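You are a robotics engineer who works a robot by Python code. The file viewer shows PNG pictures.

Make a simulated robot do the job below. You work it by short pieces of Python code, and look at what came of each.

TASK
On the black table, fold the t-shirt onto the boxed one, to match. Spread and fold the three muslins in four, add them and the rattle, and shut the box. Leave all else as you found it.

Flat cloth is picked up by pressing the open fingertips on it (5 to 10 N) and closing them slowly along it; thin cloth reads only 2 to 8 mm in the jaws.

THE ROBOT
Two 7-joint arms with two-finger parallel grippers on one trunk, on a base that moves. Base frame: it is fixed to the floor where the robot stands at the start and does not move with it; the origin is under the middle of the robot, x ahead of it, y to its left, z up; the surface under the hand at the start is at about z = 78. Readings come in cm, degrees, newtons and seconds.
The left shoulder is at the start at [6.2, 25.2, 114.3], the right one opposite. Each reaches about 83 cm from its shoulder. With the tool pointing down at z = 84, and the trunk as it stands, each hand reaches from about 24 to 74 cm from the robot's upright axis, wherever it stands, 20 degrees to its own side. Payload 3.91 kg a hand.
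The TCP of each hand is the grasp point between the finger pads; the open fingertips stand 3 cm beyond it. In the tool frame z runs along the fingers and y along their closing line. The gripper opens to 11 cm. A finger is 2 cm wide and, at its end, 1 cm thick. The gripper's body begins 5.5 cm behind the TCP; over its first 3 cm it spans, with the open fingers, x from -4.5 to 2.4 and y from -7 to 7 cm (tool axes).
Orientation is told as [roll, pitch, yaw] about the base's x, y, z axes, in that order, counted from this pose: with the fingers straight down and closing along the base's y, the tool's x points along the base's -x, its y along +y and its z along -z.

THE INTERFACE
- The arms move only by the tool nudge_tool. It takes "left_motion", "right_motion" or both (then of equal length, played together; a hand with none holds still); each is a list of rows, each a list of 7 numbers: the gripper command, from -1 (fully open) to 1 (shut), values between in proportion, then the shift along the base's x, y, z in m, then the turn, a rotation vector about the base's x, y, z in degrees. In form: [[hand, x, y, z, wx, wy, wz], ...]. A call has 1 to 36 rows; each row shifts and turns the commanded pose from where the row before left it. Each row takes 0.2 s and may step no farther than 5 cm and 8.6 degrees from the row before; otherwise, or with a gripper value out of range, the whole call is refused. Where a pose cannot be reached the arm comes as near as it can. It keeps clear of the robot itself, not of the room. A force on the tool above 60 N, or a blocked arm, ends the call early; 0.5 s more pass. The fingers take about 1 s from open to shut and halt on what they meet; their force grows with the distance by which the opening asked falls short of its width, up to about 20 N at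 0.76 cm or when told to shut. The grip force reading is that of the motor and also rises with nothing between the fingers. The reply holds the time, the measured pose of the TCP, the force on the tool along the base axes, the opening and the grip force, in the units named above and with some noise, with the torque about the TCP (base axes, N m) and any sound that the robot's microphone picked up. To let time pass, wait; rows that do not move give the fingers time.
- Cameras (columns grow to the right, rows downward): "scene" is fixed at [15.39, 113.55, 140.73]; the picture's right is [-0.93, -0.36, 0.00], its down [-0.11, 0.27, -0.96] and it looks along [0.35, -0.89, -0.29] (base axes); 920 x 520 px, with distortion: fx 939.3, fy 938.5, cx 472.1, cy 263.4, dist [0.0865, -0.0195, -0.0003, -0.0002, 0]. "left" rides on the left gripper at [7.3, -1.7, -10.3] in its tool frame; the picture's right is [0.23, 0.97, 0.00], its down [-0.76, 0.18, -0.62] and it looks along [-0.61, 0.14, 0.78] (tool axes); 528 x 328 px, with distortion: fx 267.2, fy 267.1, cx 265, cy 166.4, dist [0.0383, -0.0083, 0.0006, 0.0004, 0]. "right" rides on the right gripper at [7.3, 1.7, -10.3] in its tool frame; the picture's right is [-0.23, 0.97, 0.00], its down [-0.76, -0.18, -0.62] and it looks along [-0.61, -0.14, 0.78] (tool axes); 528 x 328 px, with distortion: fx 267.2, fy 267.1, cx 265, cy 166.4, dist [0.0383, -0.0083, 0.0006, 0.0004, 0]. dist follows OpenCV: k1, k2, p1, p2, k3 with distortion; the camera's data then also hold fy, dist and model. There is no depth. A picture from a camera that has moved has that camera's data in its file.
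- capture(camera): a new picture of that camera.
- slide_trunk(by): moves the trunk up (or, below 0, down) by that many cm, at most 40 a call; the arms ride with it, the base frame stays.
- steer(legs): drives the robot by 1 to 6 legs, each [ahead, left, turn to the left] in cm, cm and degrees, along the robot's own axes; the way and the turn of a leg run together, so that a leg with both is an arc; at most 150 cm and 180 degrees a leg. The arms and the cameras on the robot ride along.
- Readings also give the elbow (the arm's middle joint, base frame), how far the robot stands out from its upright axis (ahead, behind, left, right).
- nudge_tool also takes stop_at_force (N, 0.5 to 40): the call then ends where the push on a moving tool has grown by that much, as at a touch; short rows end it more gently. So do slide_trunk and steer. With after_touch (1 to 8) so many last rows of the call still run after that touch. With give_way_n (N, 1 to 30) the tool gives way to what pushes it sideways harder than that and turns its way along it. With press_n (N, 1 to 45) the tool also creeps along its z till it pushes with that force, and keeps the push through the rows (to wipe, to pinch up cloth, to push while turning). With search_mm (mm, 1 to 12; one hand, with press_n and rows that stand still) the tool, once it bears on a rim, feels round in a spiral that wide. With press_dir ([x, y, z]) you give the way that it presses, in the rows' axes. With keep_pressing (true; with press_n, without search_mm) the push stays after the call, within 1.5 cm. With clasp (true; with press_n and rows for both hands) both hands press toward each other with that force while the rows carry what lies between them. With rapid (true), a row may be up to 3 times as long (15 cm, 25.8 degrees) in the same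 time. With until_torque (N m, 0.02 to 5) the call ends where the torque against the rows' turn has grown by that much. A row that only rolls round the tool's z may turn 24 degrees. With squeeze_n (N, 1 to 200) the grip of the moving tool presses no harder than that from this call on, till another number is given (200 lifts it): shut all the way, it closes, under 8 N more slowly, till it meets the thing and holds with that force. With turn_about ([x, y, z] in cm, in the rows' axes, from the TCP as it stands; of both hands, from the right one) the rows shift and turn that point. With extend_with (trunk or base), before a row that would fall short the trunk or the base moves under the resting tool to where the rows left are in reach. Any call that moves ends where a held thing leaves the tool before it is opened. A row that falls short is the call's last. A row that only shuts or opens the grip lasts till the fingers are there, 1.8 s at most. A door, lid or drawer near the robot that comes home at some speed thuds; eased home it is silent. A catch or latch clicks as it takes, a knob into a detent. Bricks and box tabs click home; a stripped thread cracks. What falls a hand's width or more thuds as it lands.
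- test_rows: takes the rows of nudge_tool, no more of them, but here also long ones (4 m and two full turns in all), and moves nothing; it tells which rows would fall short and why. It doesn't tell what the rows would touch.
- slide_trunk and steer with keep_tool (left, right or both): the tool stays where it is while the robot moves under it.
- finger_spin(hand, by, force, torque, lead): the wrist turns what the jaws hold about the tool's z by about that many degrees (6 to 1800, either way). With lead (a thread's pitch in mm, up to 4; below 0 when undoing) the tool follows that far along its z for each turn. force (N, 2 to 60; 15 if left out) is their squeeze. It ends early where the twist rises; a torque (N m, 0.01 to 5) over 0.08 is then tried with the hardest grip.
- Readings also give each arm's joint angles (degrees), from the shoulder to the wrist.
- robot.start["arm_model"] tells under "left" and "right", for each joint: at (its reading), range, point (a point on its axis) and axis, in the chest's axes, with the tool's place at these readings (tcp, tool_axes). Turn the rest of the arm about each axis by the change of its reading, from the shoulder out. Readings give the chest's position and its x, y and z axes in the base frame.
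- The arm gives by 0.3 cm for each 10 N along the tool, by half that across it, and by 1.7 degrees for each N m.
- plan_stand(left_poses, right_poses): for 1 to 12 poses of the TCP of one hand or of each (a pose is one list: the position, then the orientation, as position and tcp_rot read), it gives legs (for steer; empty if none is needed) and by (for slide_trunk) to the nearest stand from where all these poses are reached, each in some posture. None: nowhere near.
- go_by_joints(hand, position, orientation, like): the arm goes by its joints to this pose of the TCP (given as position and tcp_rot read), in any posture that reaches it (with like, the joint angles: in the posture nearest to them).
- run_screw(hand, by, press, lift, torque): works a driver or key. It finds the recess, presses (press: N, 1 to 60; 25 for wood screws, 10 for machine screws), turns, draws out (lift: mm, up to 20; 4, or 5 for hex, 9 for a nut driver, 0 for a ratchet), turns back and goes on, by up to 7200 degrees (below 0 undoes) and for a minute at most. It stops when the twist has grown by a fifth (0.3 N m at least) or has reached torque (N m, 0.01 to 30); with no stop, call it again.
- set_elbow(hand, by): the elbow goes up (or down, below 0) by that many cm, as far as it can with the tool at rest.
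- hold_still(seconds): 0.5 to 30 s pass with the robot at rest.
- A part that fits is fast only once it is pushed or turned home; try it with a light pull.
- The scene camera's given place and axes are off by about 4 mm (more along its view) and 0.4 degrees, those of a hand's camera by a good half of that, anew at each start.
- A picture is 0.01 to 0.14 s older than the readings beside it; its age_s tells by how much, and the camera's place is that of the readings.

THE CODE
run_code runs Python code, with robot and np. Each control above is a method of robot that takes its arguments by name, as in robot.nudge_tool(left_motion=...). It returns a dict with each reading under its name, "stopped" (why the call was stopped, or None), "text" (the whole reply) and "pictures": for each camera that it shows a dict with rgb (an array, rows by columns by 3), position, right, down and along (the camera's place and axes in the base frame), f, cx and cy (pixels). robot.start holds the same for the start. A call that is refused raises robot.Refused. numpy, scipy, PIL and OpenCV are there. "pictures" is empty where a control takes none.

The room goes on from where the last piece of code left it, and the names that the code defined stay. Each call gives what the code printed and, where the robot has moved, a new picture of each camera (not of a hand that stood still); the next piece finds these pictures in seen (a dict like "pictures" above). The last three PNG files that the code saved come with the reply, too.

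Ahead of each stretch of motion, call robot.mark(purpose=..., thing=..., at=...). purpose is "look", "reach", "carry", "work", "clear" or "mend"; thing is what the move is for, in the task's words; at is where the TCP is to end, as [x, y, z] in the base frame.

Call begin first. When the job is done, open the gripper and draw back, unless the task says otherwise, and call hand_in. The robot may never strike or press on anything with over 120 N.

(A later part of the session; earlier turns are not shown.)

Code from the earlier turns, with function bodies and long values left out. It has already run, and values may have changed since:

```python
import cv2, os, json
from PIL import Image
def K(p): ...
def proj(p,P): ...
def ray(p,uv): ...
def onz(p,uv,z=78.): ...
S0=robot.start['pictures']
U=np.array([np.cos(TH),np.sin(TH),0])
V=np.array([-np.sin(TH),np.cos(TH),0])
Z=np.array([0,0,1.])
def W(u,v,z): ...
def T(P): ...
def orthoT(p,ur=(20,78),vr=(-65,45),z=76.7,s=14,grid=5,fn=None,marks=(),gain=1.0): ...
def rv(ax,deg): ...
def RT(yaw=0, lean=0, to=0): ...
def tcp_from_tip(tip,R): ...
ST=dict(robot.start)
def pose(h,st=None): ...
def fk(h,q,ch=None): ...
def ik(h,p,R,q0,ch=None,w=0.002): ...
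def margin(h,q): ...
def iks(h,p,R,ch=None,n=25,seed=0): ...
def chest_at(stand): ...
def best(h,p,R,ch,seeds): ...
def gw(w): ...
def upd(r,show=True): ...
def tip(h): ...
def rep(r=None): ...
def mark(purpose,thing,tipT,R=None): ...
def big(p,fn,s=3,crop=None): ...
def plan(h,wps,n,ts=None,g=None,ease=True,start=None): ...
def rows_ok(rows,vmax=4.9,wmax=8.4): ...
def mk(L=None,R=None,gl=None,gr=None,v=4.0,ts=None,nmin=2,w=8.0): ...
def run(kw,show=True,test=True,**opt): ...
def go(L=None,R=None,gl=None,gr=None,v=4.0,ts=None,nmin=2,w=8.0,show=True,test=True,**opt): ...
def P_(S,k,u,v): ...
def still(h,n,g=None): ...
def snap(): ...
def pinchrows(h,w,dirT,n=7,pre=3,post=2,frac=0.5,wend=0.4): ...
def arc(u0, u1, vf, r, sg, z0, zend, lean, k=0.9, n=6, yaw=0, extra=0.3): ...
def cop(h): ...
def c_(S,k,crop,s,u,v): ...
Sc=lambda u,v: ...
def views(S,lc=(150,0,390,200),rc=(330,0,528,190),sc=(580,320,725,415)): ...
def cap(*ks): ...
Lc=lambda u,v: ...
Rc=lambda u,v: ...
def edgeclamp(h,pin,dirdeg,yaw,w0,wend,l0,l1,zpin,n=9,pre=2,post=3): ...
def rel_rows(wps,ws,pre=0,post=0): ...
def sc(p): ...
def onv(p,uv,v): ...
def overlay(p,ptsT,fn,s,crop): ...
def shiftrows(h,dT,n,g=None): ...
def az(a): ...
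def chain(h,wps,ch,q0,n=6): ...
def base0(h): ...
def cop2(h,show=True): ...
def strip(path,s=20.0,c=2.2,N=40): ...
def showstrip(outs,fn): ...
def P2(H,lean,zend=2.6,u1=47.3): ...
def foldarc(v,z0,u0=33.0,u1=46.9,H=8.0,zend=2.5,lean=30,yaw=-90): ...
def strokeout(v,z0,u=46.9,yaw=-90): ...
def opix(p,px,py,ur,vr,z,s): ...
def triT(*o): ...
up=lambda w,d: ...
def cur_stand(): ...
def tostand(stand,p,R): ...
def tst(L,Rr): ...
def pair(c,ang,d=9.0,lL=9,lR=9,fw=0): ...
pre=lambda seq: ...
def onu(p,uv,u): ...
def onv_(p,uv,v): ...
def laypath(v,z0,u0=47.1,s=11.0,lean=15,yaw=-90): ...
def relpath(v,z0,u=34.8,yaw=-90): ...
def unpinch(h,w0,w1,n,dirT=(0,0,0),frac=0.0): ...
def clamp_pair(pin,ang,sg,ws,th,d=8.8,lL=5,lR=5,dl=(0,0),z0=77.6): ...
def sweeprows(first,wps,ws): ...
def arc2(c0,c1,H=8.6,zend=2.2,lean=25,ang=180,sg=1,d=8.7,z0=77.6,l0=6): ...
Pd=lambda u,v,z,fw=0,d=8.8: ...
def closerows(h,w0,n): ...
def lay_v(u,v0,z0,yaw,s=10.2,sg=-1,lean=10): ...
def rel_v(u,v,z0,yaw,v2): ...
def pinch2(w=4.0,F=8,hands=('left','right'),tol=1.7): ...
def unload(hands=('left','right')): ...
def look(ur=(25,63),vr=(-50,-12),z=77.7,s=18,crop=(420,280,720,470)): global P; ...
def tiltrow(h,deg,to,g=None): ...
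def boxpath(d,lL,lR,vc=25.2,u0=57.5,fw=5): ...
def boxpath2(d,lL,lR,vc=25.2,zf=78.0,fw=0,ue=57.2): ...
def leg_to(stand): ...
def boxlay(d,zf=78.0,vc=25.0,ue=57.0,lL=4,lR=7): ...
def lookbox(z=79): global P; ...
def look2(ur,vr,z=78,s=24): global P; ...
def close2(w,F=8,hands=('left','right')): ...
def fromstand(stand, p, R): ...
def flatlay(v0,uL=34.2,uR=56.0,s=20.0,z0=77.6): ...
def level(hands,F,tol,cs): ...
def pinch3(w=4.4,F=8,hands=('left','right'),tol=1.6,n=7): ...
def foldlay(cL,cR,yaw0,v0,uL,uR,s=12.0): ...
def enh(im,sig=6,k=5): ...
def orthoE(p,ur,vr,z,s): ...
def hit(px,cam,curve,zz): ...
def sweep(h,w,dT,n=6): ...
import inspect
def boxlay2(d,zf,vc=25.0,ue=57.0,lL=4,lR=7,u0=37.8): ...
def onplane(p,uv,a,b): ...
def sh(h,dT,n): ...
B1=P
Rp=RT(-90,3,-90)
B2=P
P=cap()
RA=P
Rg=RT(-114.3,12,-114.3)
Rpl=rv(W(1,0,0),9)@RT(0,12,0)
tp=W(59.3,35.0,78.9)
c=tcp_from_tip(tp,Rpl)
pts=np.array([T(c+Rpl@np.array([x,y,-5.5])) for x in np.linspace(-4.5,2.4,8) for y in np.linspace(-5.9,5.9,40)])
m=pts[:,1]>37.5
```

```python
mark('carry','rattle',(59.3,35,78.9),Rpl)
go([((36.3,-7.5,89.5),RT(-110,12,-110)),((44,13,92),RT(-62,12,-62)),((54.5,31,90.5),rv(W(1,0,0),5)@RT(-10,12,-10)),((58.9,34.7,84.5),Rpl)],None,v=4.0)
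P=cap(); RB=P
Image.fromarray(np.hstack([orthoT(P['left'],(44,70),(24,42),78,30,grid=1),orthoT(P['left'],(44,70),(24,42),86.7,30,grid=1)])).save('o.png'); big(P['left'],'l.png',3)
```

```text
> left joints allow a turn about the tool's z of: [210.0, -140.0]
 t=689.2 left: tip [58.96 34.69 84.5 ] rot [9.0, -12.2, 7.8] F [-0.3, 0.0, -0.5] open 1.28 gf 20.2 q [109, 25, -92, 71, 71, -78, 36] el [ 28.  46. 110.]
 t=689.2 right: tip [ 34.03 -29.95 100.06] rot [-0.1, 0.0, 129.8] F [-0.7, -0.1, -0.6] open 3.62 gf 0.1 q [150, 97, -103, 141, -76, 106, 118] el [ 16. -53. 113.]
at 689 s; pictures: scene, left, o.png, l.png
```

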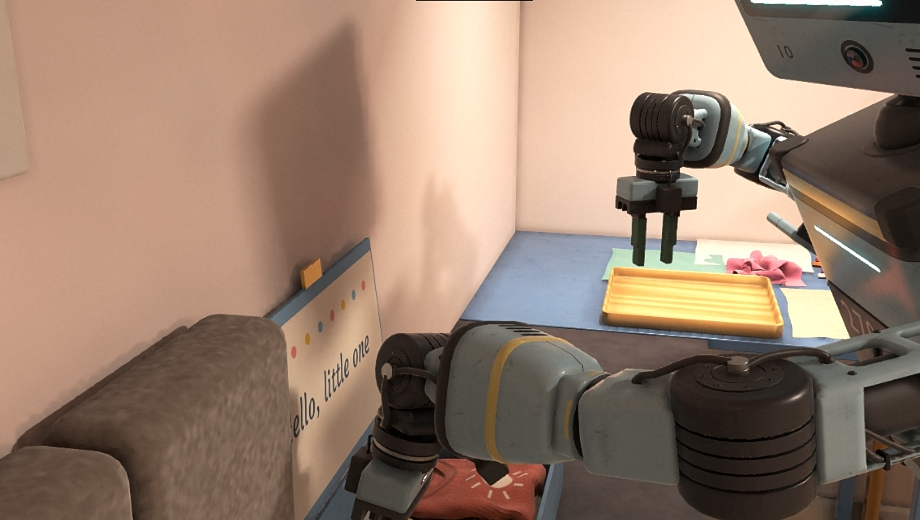

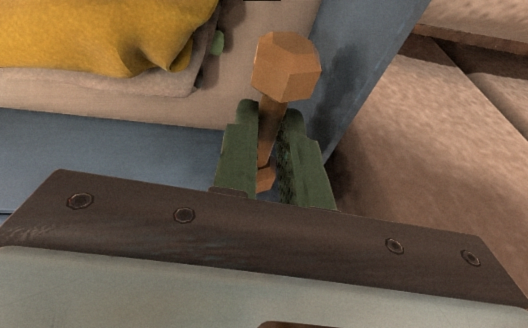

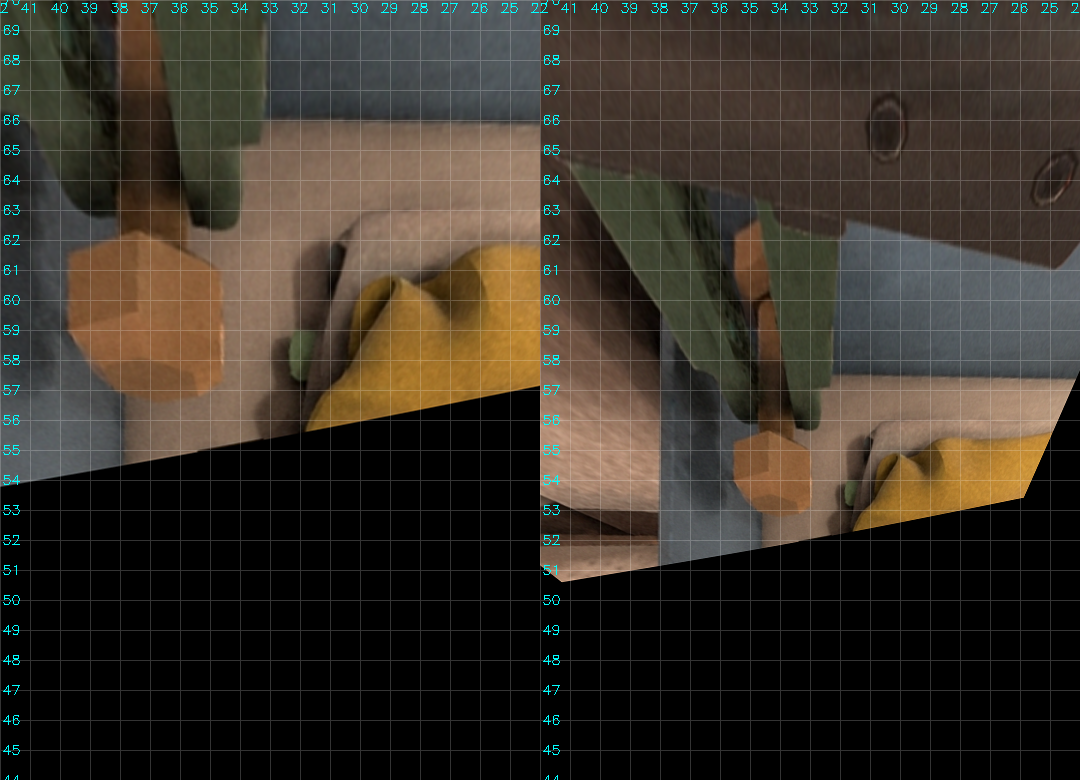

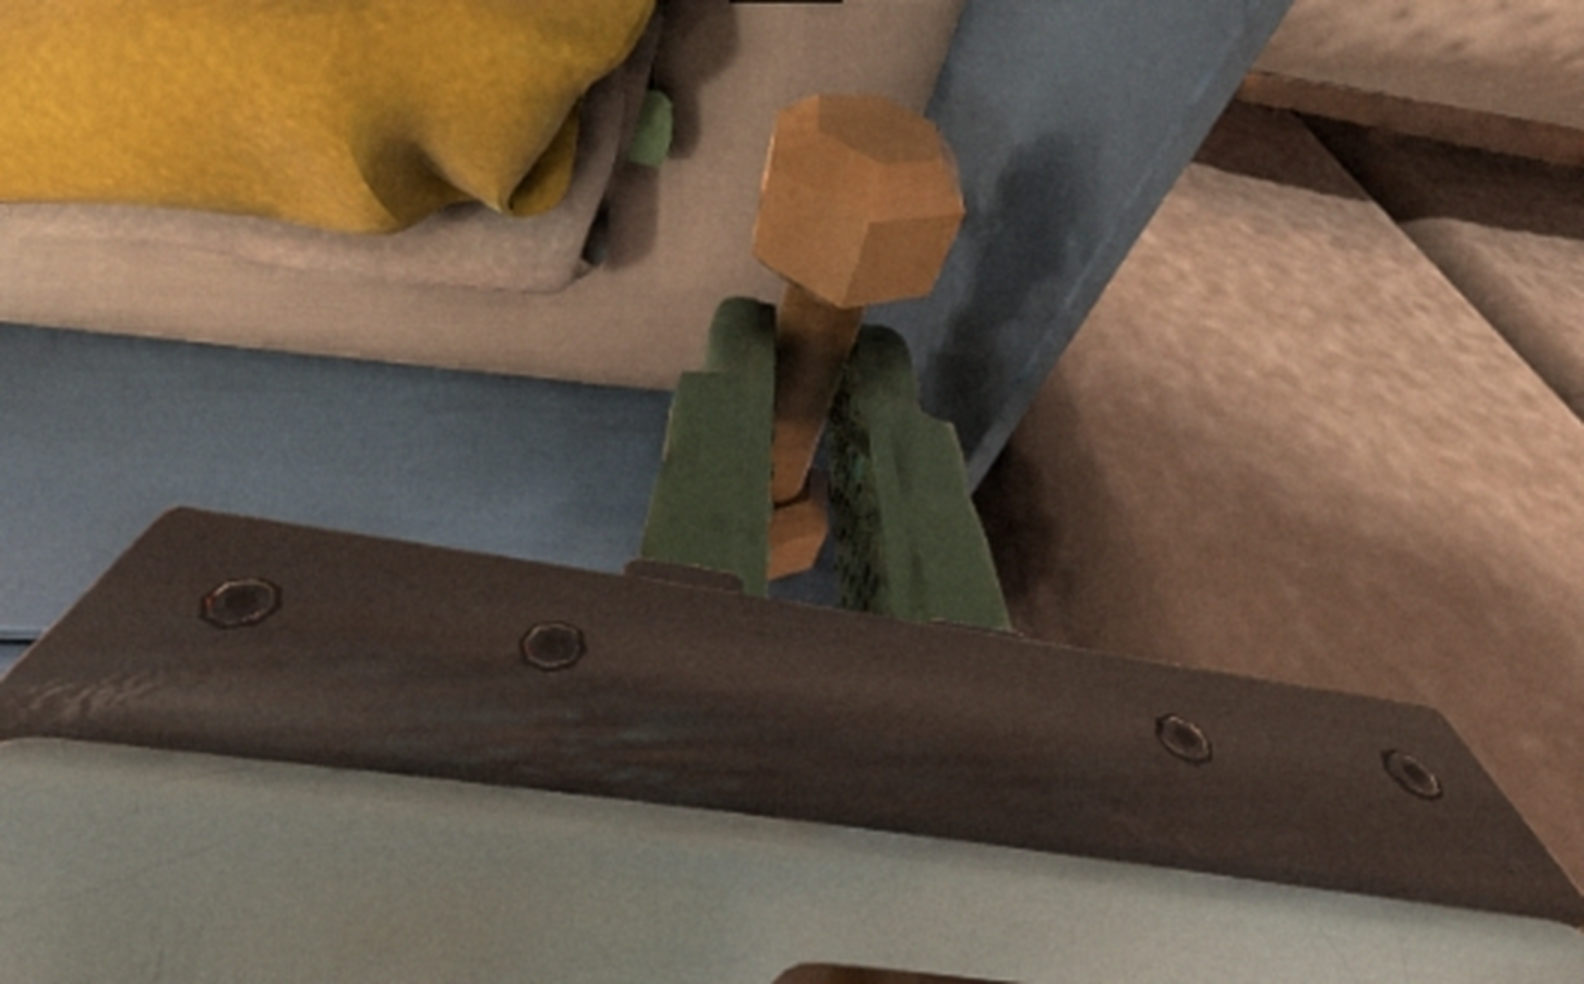

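```python
go([((59.3,35.05,80.0),Rpl)],None,v=2.0,show=False)
r=run({'left_motion':[[1.,0,0,-0.0025,0,0,0] for _ in range(7)]},stop_at_force=2.5)
print(r['stopped'],ST['left_moment'])
P=cap(); big(P['left'],'l.png',3)
```

```text
STOPPED: stopped in row 6 (left hand): the force on the tool changed by as much as was asked; the commanded pose now lies on the row's line, as far along as the tool got
  > left joints allow a turn about the tool's z of: [210.0, -140.0]
  > stopped in row 6 (left hand): the force on the tool changed by as much as was asked; the commanded pose now lies on the row's line, as far along as the tool got
 t=692.1 left: tip [59.28 35.   78.99] rot [9.4, -11.6, 8.1] F [-0.5, 0.0, -0.1] open 1.28 gf 20.0 q [104, 22, -93, 65, 68, -74, 35] el [ 28.  45. 107.]
 t=692.1 right: tip [ 34.02 -29.96 100.05] rot [-0.1, 0.0, 129.8] F [-0.9, 0.0, -0.5] open 3.62 gf 0.1 q [150, 97, -103, 141, -76, 106, 118] el [ 16. -53. 113.]
stopped in row 6 (left hand): the force on the tool changed by as much as was asked; the commanded pose now lies on the row's line, as far along as the tool got [-0.03, -0.04, -0.01]
at 692 s; pictures: scene, left, l.png
```

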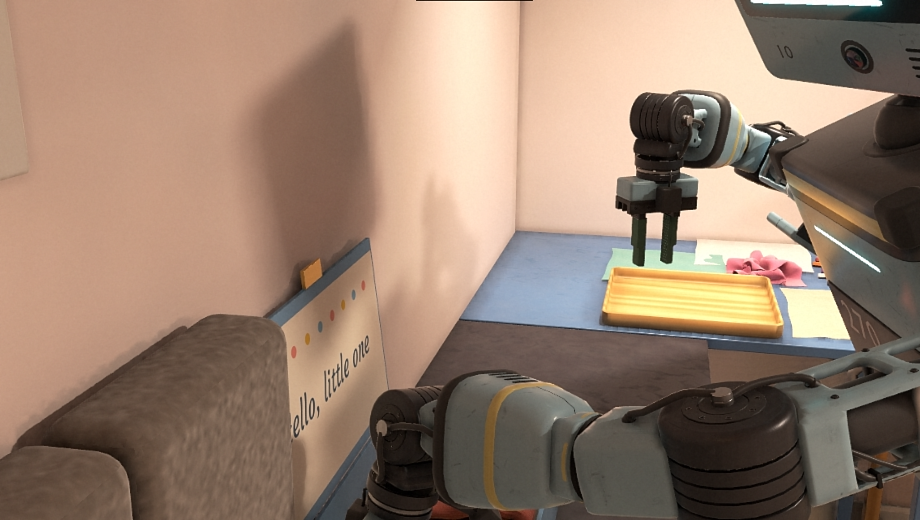

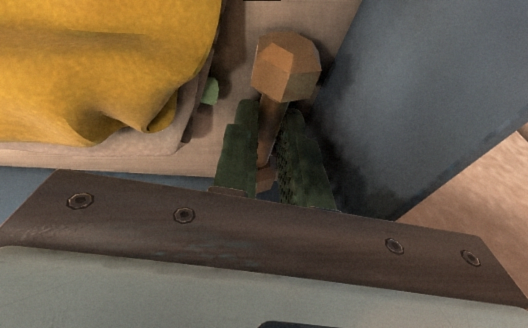

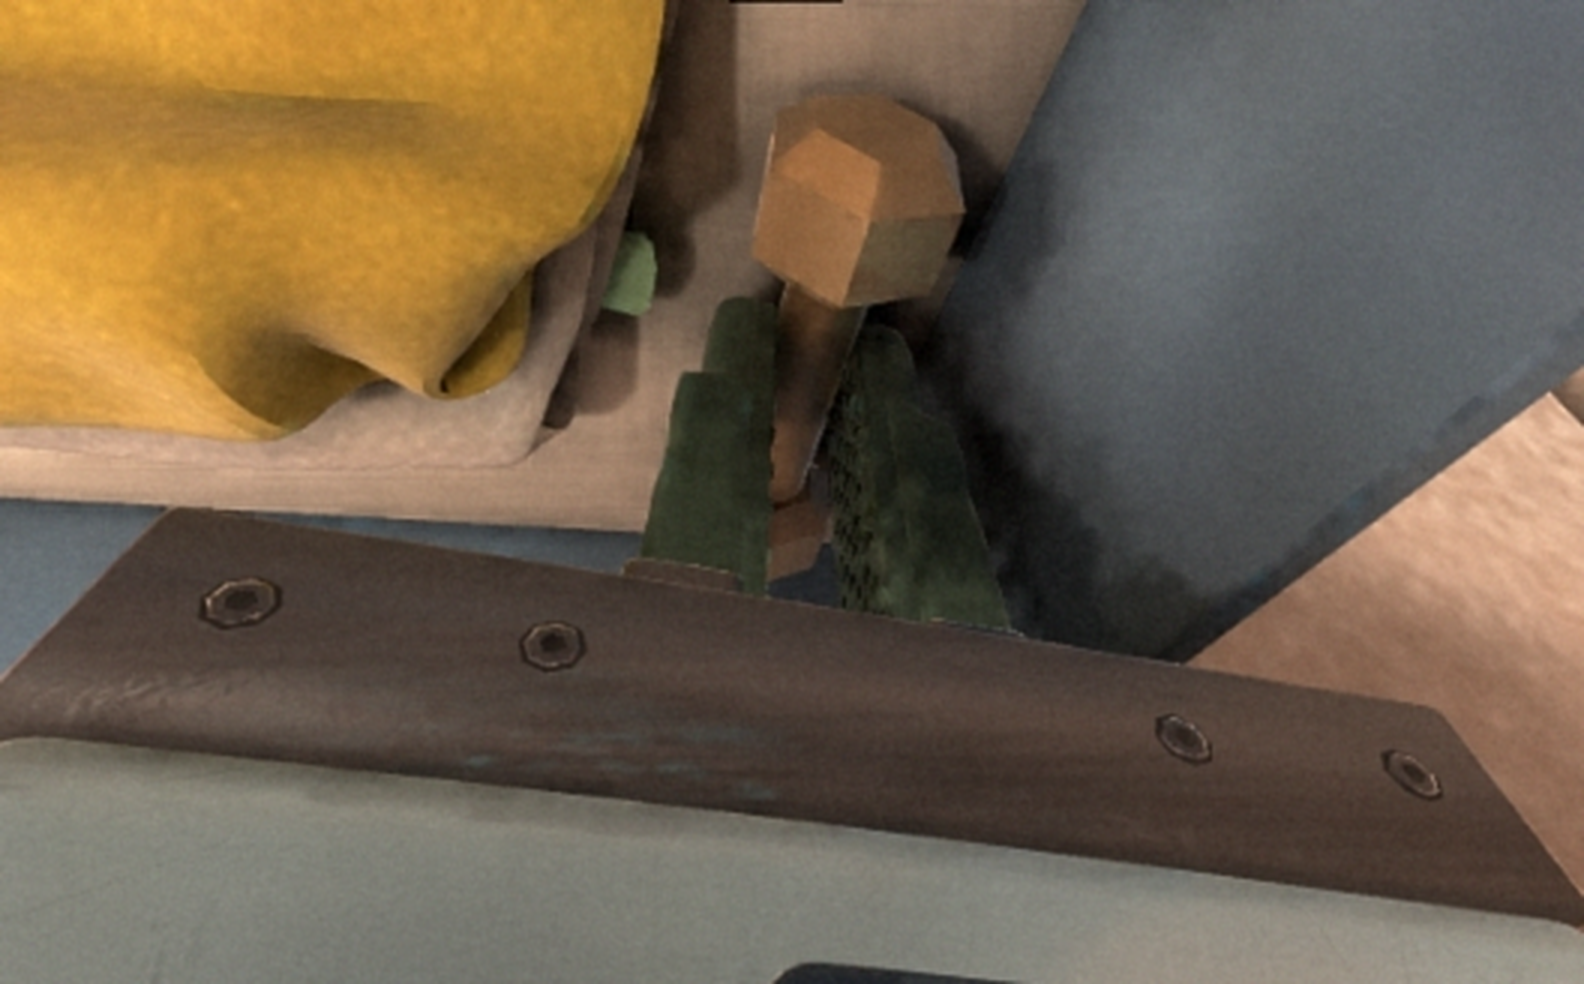

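```python
mark('clear','rattle',(50,27,97),RT(0,20,0))
zt=T(Rpl[:,2]); p0=tip('left')
go([(tuple(p0),Rpl),(tuple(p0-zt*4.5),Rpl),(tuple(p0-zt*10),Rpl),((50,26.5,98),RT(0,15,0))],None,gl=[(0,1.2),(0.15,2.2),(0.55,2.2),(1,4.5)],ts=[.17,.36,.55,1],nmin=14)
P=cap(); RC=P
Image.fromarray(orthoT(P['left'],(42,70),(-2,42),80,28,grid=2)).save('o.png'); big(P['left'],'l.png',3)
```

```text
> left joints allow a turn about the tool's z of: [230.0, -120.0]
 t=695.3 left: tip [49.97 26.61 97.99] rot [-0.1, -14.9, 10.2] F [-0.3, -0.2, -0.3] open 4.47 gf 0.0 q [117, 33, -82, 101, 80, -90, 56] el [ 25.  50. 115.]
 t=695.3 right: tip [ 34.03 -29.95 100.05] rot [-0.1, 0.0, 129.8] F [-0.8, 0.0, -0.6] open 3.62 gf 0.0 q [150, 97, -103, 141, -76, 106, 118] el [ 16. -53. 113.]
at 695 s; pictures: scene, left, o.png, l.png
```

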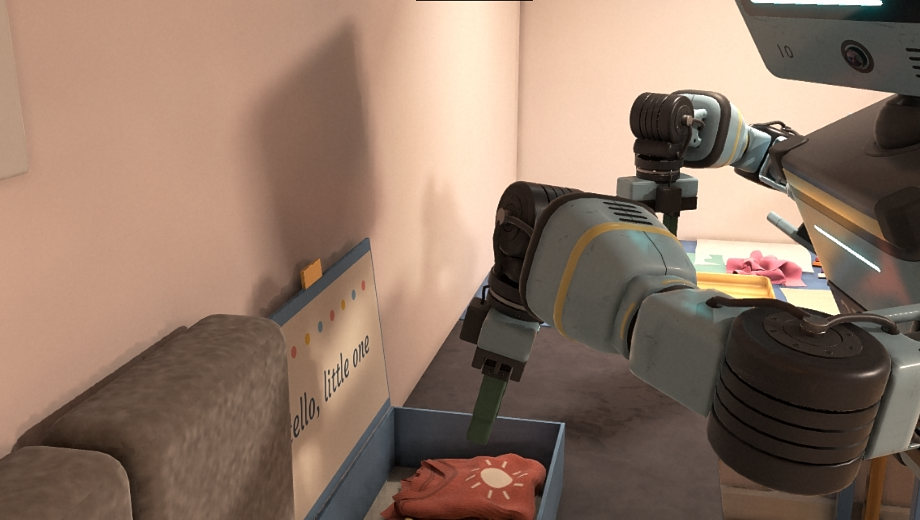

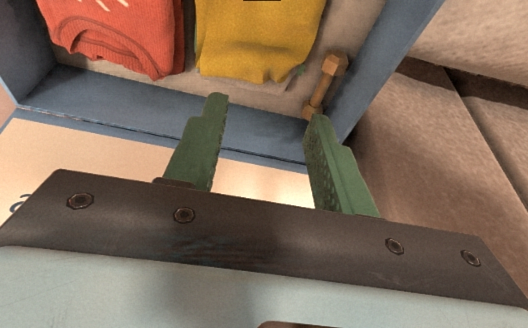

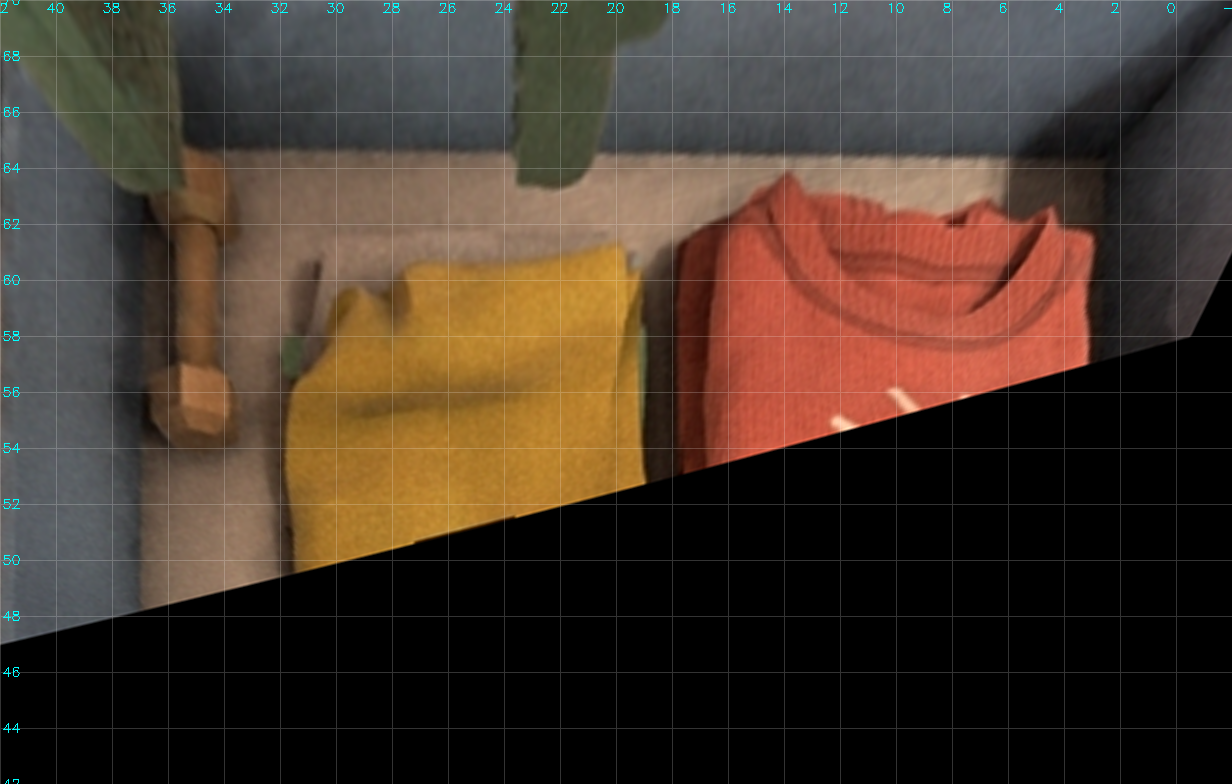

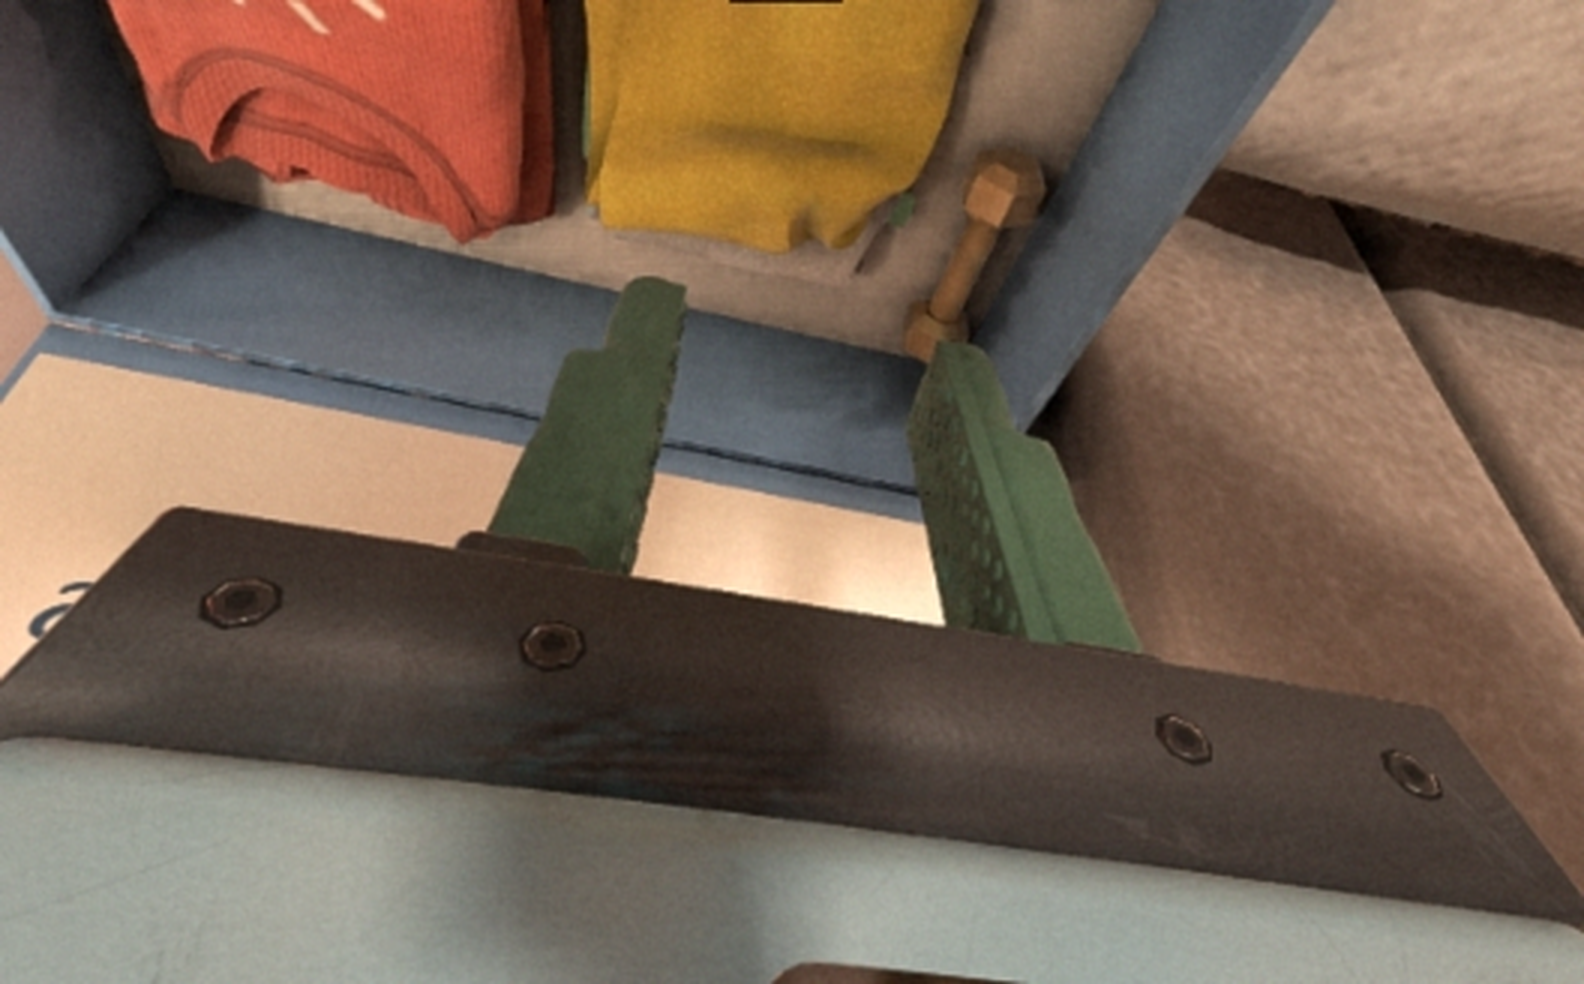

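```python
def arc(phis,ths,hu=66.5,hz=87.1,r=24.6,e=0.9,v=19.3,yaw=0):
    out=[]
    for ph,th in zip(phis,ths):
        a=np.radians(ph); t=np.radians(th)
        out.append(((hu-r*np.cos(a)+e*np.sin(t),v,hz+r*np.sin(a)-e*np.cos(t)),RT(yaw,th,0)))
    return out
pre=[((53,23,108),RT(0,42,0)),((58,20.5,115),RT(0,62,0))]
for th0,th1 in[(62,40),(62,50),(75,45)]:
    ph=np.linspace(96,0,9)
    print(th0,th1,tst(pre+arc(ph,np.linspace(th0,th1,9)),None))
```

```text
62 40 every row is in reach
62 50 every row is in reach
75 45 every row is in reach
at 695 s; pictures: scene
```

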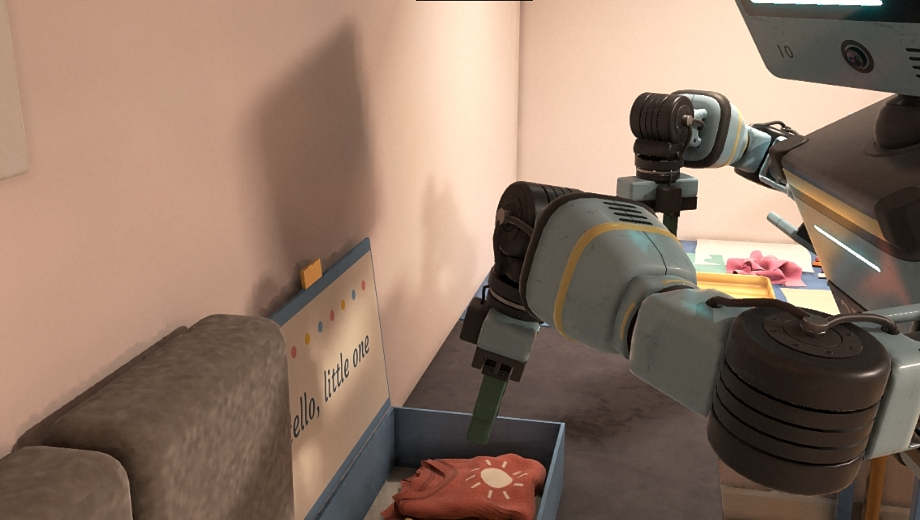

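```python
mark('reach','box lid',(69.5,19.3,111),RT(0,55,0))
go([((53,24,108),RT(0,38,0)),((57.5,21.0,115.5),RT(0,55,0))],None,gl=8.5,v=4.0)
P=cap(); LA=P; big(P['left'],'l.png',3); big(P['scene'],'s.png',5,(255,170,535,400))
```

```text
> left joints allow a turn about the tool's z of: [260.0, -160.0]
 t=697.1 left: tip [ 57.52  20.98 115.51] rot [0.4, -55.2, 9.9] F [-0.1, -0.1, -0.1] open 8.47 gf 0.1 q [127, 28, -79, 106, 53, -81, 68] el [ 26.  48. 121.]
 t=697.1 right: tip [ 34.04 -29.95 100.05] rot [-0.1, 0.0, 129.8] F [-0.8, 0.0, -0.6] open 3.62 gf 0.0 q [150, 97, -103, 141, -76, 106, 118] el [ 16. -53. 113.]
at 697 s; pictures: scene, left, l.png, s.png
```

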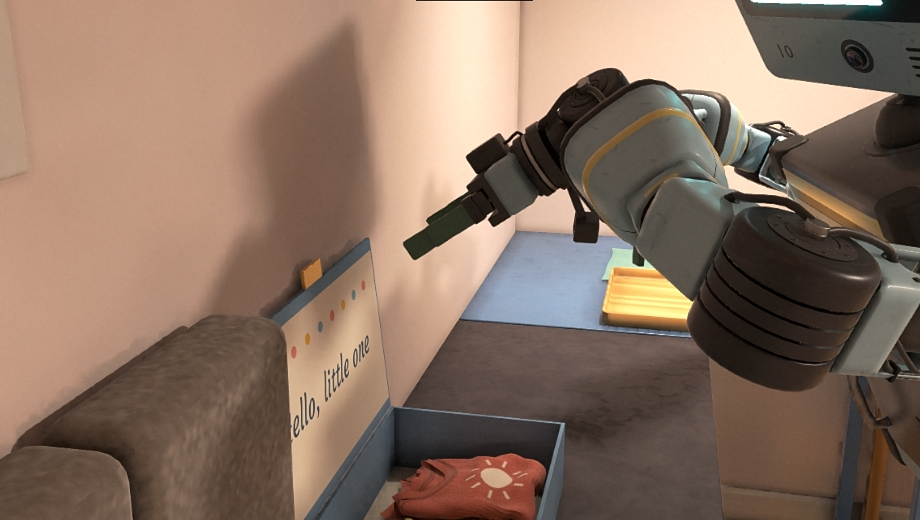

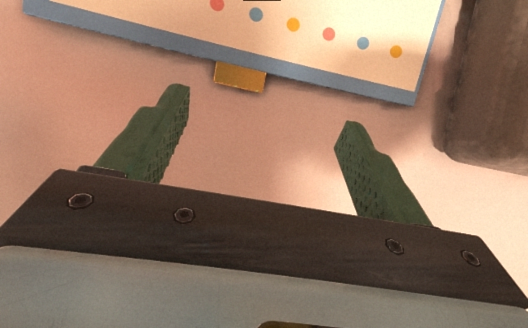

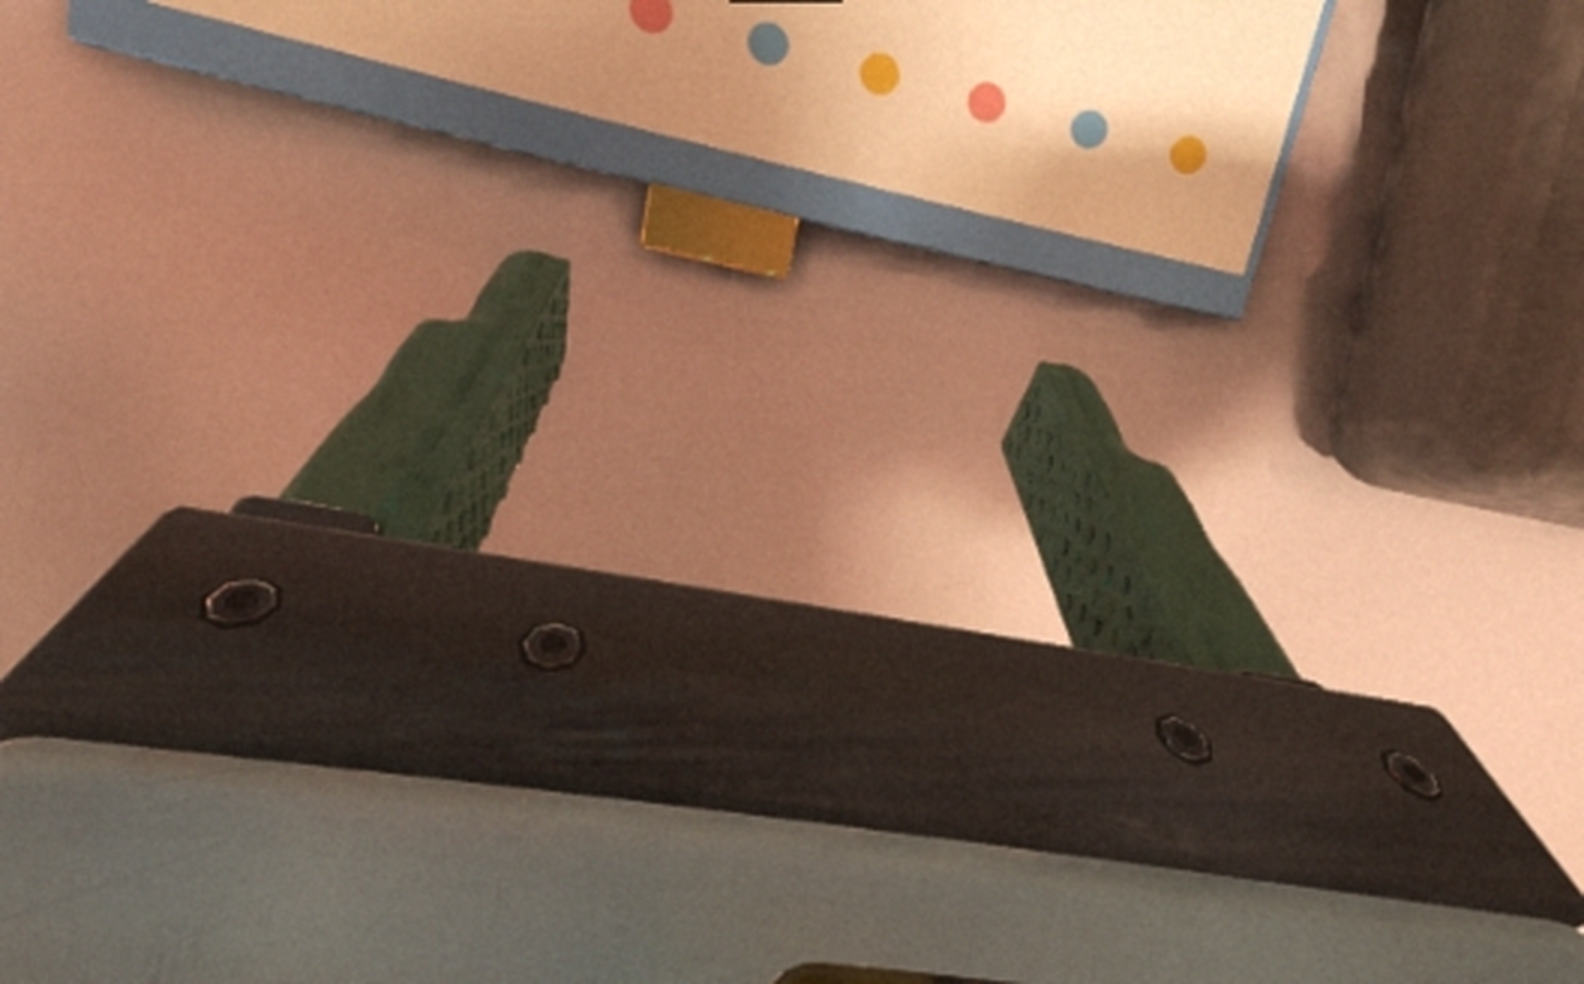

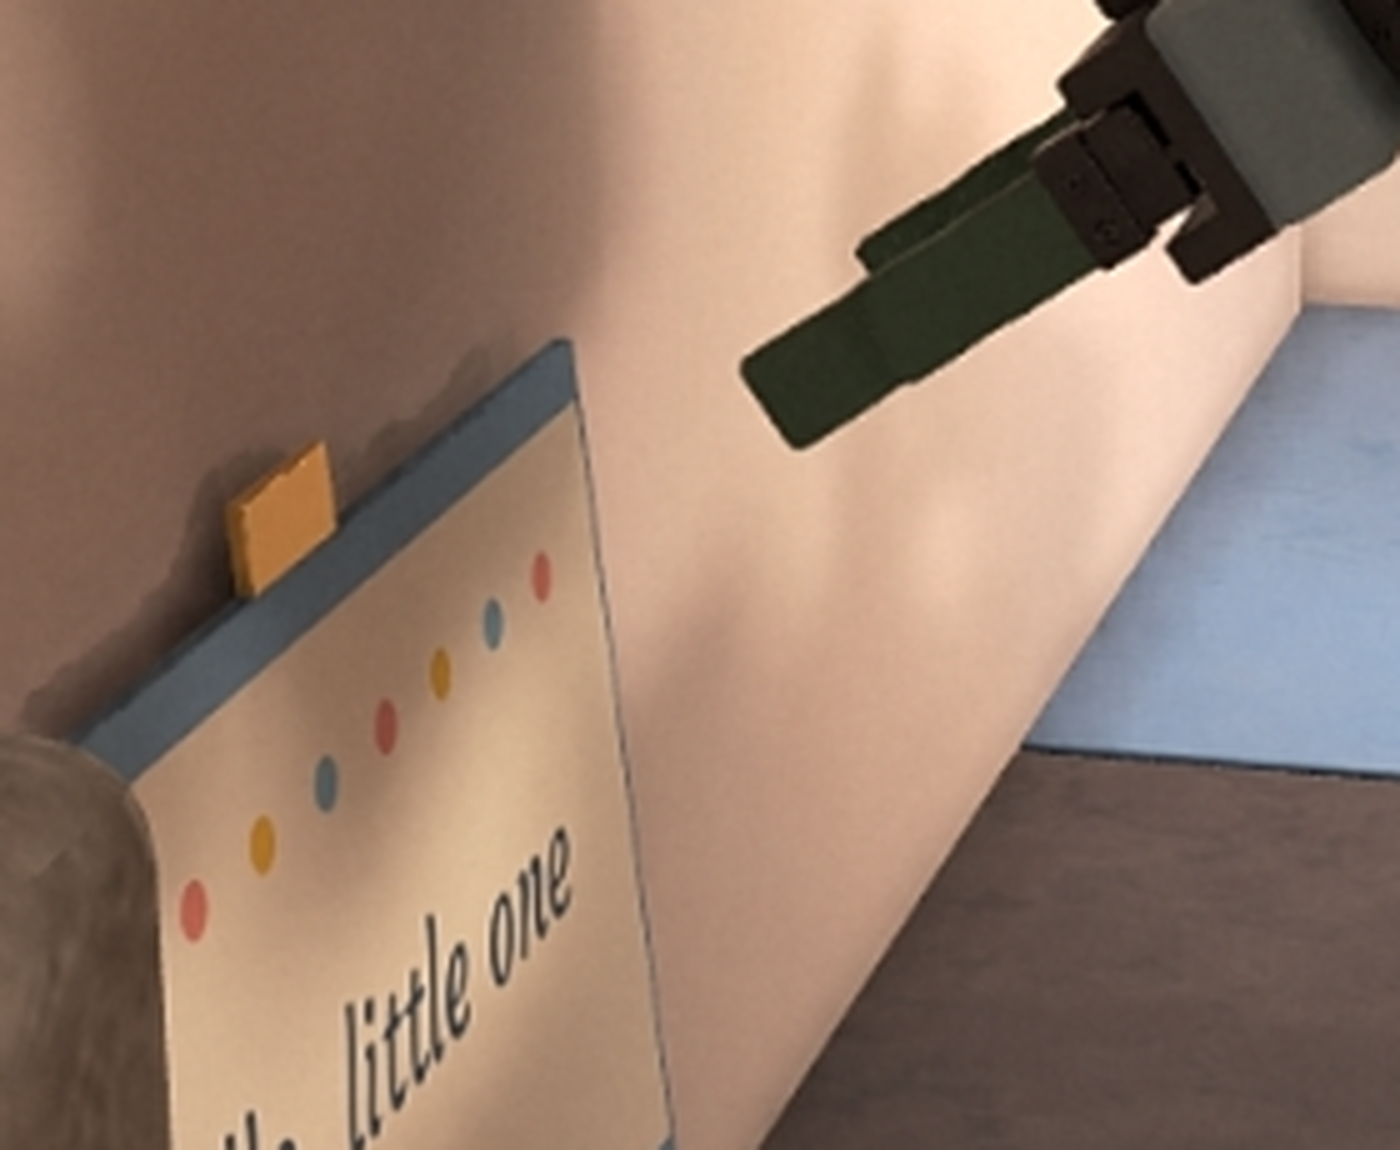

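```python
S_=P['scene']; Lc=P['left']
sp=lambda x,y:(255+x/5,170+y/5); lp=lambda x,y:(x/3,y/3)
# scene bias from the near fingertip
pt,Rt=pose('left'); fo=pt+Rt@np.array([0,4.24+0.9,3.0])
print('fingertip pred',np.round(proj(S_,fo),1),'seen',sp(770,410))
b=np.array(proj(S_,fo)).ravel()-np.array(sp(770,410))
for nm,s,l in [('tab top right',(323,442),(641,247)),('tab top left',(241,508),(787,278)),('tab base right',(337,528),(651,184)),('tab base left',(253,596),(801,219)),('lid top right',(570,343),(70,37))]:
    print(nm,triT((S_,np.array(sp(*s))+b),(Lc,lp(*l))),triT((S_,np.array(sp(*s))),(Lc,lp(*l)))[0])
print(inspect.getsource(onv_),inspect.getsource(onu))
print('lid corners on v=0.3/38.5',onv_(Lc,lp(70,37),0.3),onv_(Lc,lp(1242,319),38.5))
for u in(68.5,69,69.5): print(u,[np.round(onu(Lc,lp(*q),u),2) for q in[(70,37),(1242,319),(641,247),(787,278)]])
print('wall/table line',[T(onz(RA['left'],lp(*q),77.6)).round(2) for q in[(1520,803),(1583,763)]])
print('hinge right',triT((RC['left'],lp(50,318)),(S_,np.array((393.5,406.5))+b)))
```

```text
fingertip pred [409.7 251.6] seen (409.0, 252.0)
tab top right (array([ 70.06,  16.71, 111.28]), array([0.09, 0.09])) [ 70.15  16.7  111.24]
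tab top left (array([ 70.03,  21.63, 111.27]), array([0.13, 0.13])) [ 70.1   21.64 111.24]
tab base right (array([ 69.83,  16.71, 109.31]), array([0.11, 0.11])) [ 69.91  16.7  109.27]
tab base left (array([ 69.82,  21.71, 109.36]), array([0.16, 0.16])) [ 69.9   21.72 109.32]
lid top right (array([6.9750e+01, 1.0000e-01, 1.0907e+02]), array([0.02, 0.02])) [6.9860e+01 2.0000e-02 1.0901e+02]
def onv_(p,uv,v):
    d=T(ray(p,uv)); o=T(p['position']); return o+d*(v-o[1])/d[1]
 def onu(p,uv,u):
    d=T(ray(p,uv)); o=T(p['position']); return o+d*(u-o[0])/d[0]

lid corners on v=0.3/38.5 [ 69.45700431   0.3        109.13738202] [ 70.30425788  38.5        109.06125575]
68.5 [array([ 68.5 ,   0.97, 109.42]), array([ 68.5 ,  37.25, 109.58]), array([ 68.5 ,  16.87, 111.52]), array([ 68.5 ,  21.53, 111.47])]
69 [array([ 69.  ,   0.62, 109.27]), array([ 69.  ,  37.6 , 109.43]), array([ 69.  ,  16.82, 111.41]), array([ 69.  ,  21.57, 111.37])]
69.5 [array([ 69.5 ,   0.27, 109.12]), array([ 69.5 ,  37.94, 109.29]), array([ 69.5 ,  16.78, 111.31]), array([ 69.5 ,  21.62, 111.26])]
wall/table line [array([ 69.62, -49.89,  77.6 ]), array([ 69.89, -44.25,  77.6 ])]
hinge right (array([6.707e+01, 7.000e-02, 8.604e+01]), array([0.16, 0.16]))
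at 697 s; pictures: none, as the robot has not moved
```

```python
import scipy.ndimage as ndi
def wallimg(p,u,vr,zr,s,bias=(0,0)):
    vs=np.arange(vr[1],vr[0],-1/s); zs=np.arange(zr[1],zr[0],-1/s)
    VV,ZZ=np.meshgrid(vs,zs); X=u*U[None,None]+VV[...,None]*V[None,None]+ZZ[...,None]*Z[None,None]
    q=np.array(proj(p,X.reshape(-1,3))).reshape(VV.shape+(2,))-np.array(bias)
    return cv2.remap(p['rgb'],q[...,0].astype('f4'),q[...,1].astype('f4'),cv2.INTER_LINEAR)
rows=[]
for u in(70.5,72,73.5):
    a=wallimg(S_,u,(-2,42),(106,124),14,b); c=wallimg(Lc,u,(-2,42),(106,124),14)
    def st(x):
        g=ndi.gaussian_filter(x.astype(float).mean(2),2); lo,hi=np.percentile(g[g>70],[2,98]); return np.clip((g-lo)/(hi-lo)*255,0,255).astype('u1')
    rows.append(np.hstack([st(a),st(c)]))
Image.fromarray(np.vstack(rows)).save('o.png')
```

```text
at 697 s; pictures: o.png
```

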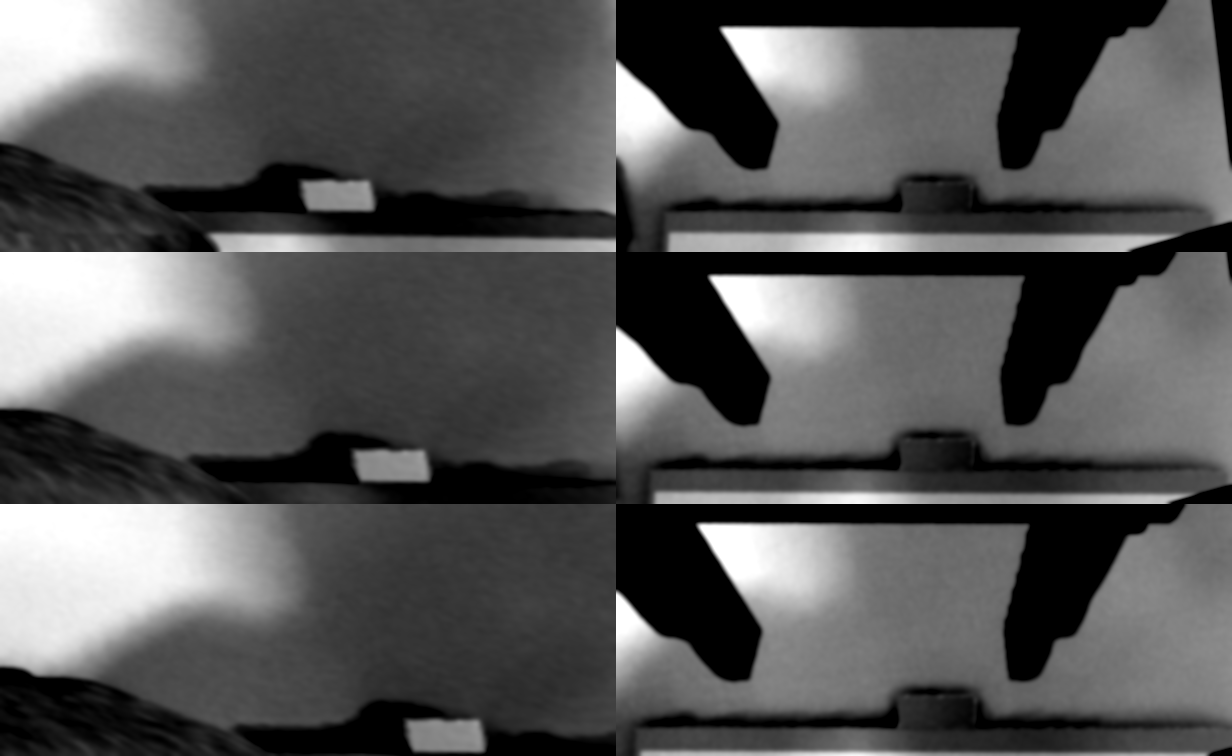

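```python
def line_uz(obs):
    A=np.zeros((2,2)); bb=np.zeros(2); Ls=[]
    for p,uv in obs:
        d=T(ray(p,uv))[[0,2]]; d/=np.linalg.norm(d); o=T(p['position'])[[0,2]]; M=np.eye(2)-np.outer(d,d); A+=M; bb+=M@o; Ls.append((M,o))
    X=np.linalg.solve(A,bb); return X.round(2),[round(float(np.linalg.norm(M@(X-o))),2) for M,o in Ls]
print('hinge gap',line_uz([(RC['left'],lp(300,371)),(RC['left'],lp(800,470)),(B1['left'],lp(1400,260)),(B1['left'],lp(1200,485)),(B2['left'],(100+1180/4,720/4))]))
print('front rim outer',line_uz([(B1['left'],lp(195,200)),(B1['left'],lp(280,515)),(B2['left'],(100+45/4,450/4)),(S0['left'],np.array(proj(S0['left'],W(43.8,20,86.4))).ravel())]))
a=S0['left']; q=np.array(proj(a,W(43.8,20,86.4))).ravel(); print(q)
def ov(p,pts,name,s,box):
    im=Image.fromarray(p['rgb']).crop(box).resize(((box[2]-box[0])*s,(box[3]-box[1])*s),Image.LANCZOS); im=np.array(im)
    for X,c in pts:
        q=(np.array(proj(p,W(*X))).ravel()+0.5-np.array(box[:2]))*s; cv2.circle(im,(int(q[0]),int(q[1])),2,c,-1)
    Image.fromarray(im).save(name)
pts=[((43.8,v,86.3),(255,0,0)) for v in np.arange(0.1,38.4,1.91)]+[((66.7,v,86.3),(0,255,0)) for v in np.arange(0.1,38.4,1.91)]
ov(S0['left'],pts,'a.png',3,(0,0,528,328)); ov(B1['left'],pts,'b.png',3,(0,0,528,240)); ov(RC['left'],pts,'c.png',3,(0,0,528,240))
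```

```text
hinge gap (array([67.61, 85.71]), [0.06, 0.05, 0.25, 0.09, 0.16])
front rim outer (array([43.97, 85.96]), [0.0, 0.07, 0.08, 0.01])
[212.44087982  74.54845771]
at 697 s; pictures: a.png, b.png, c.png
```

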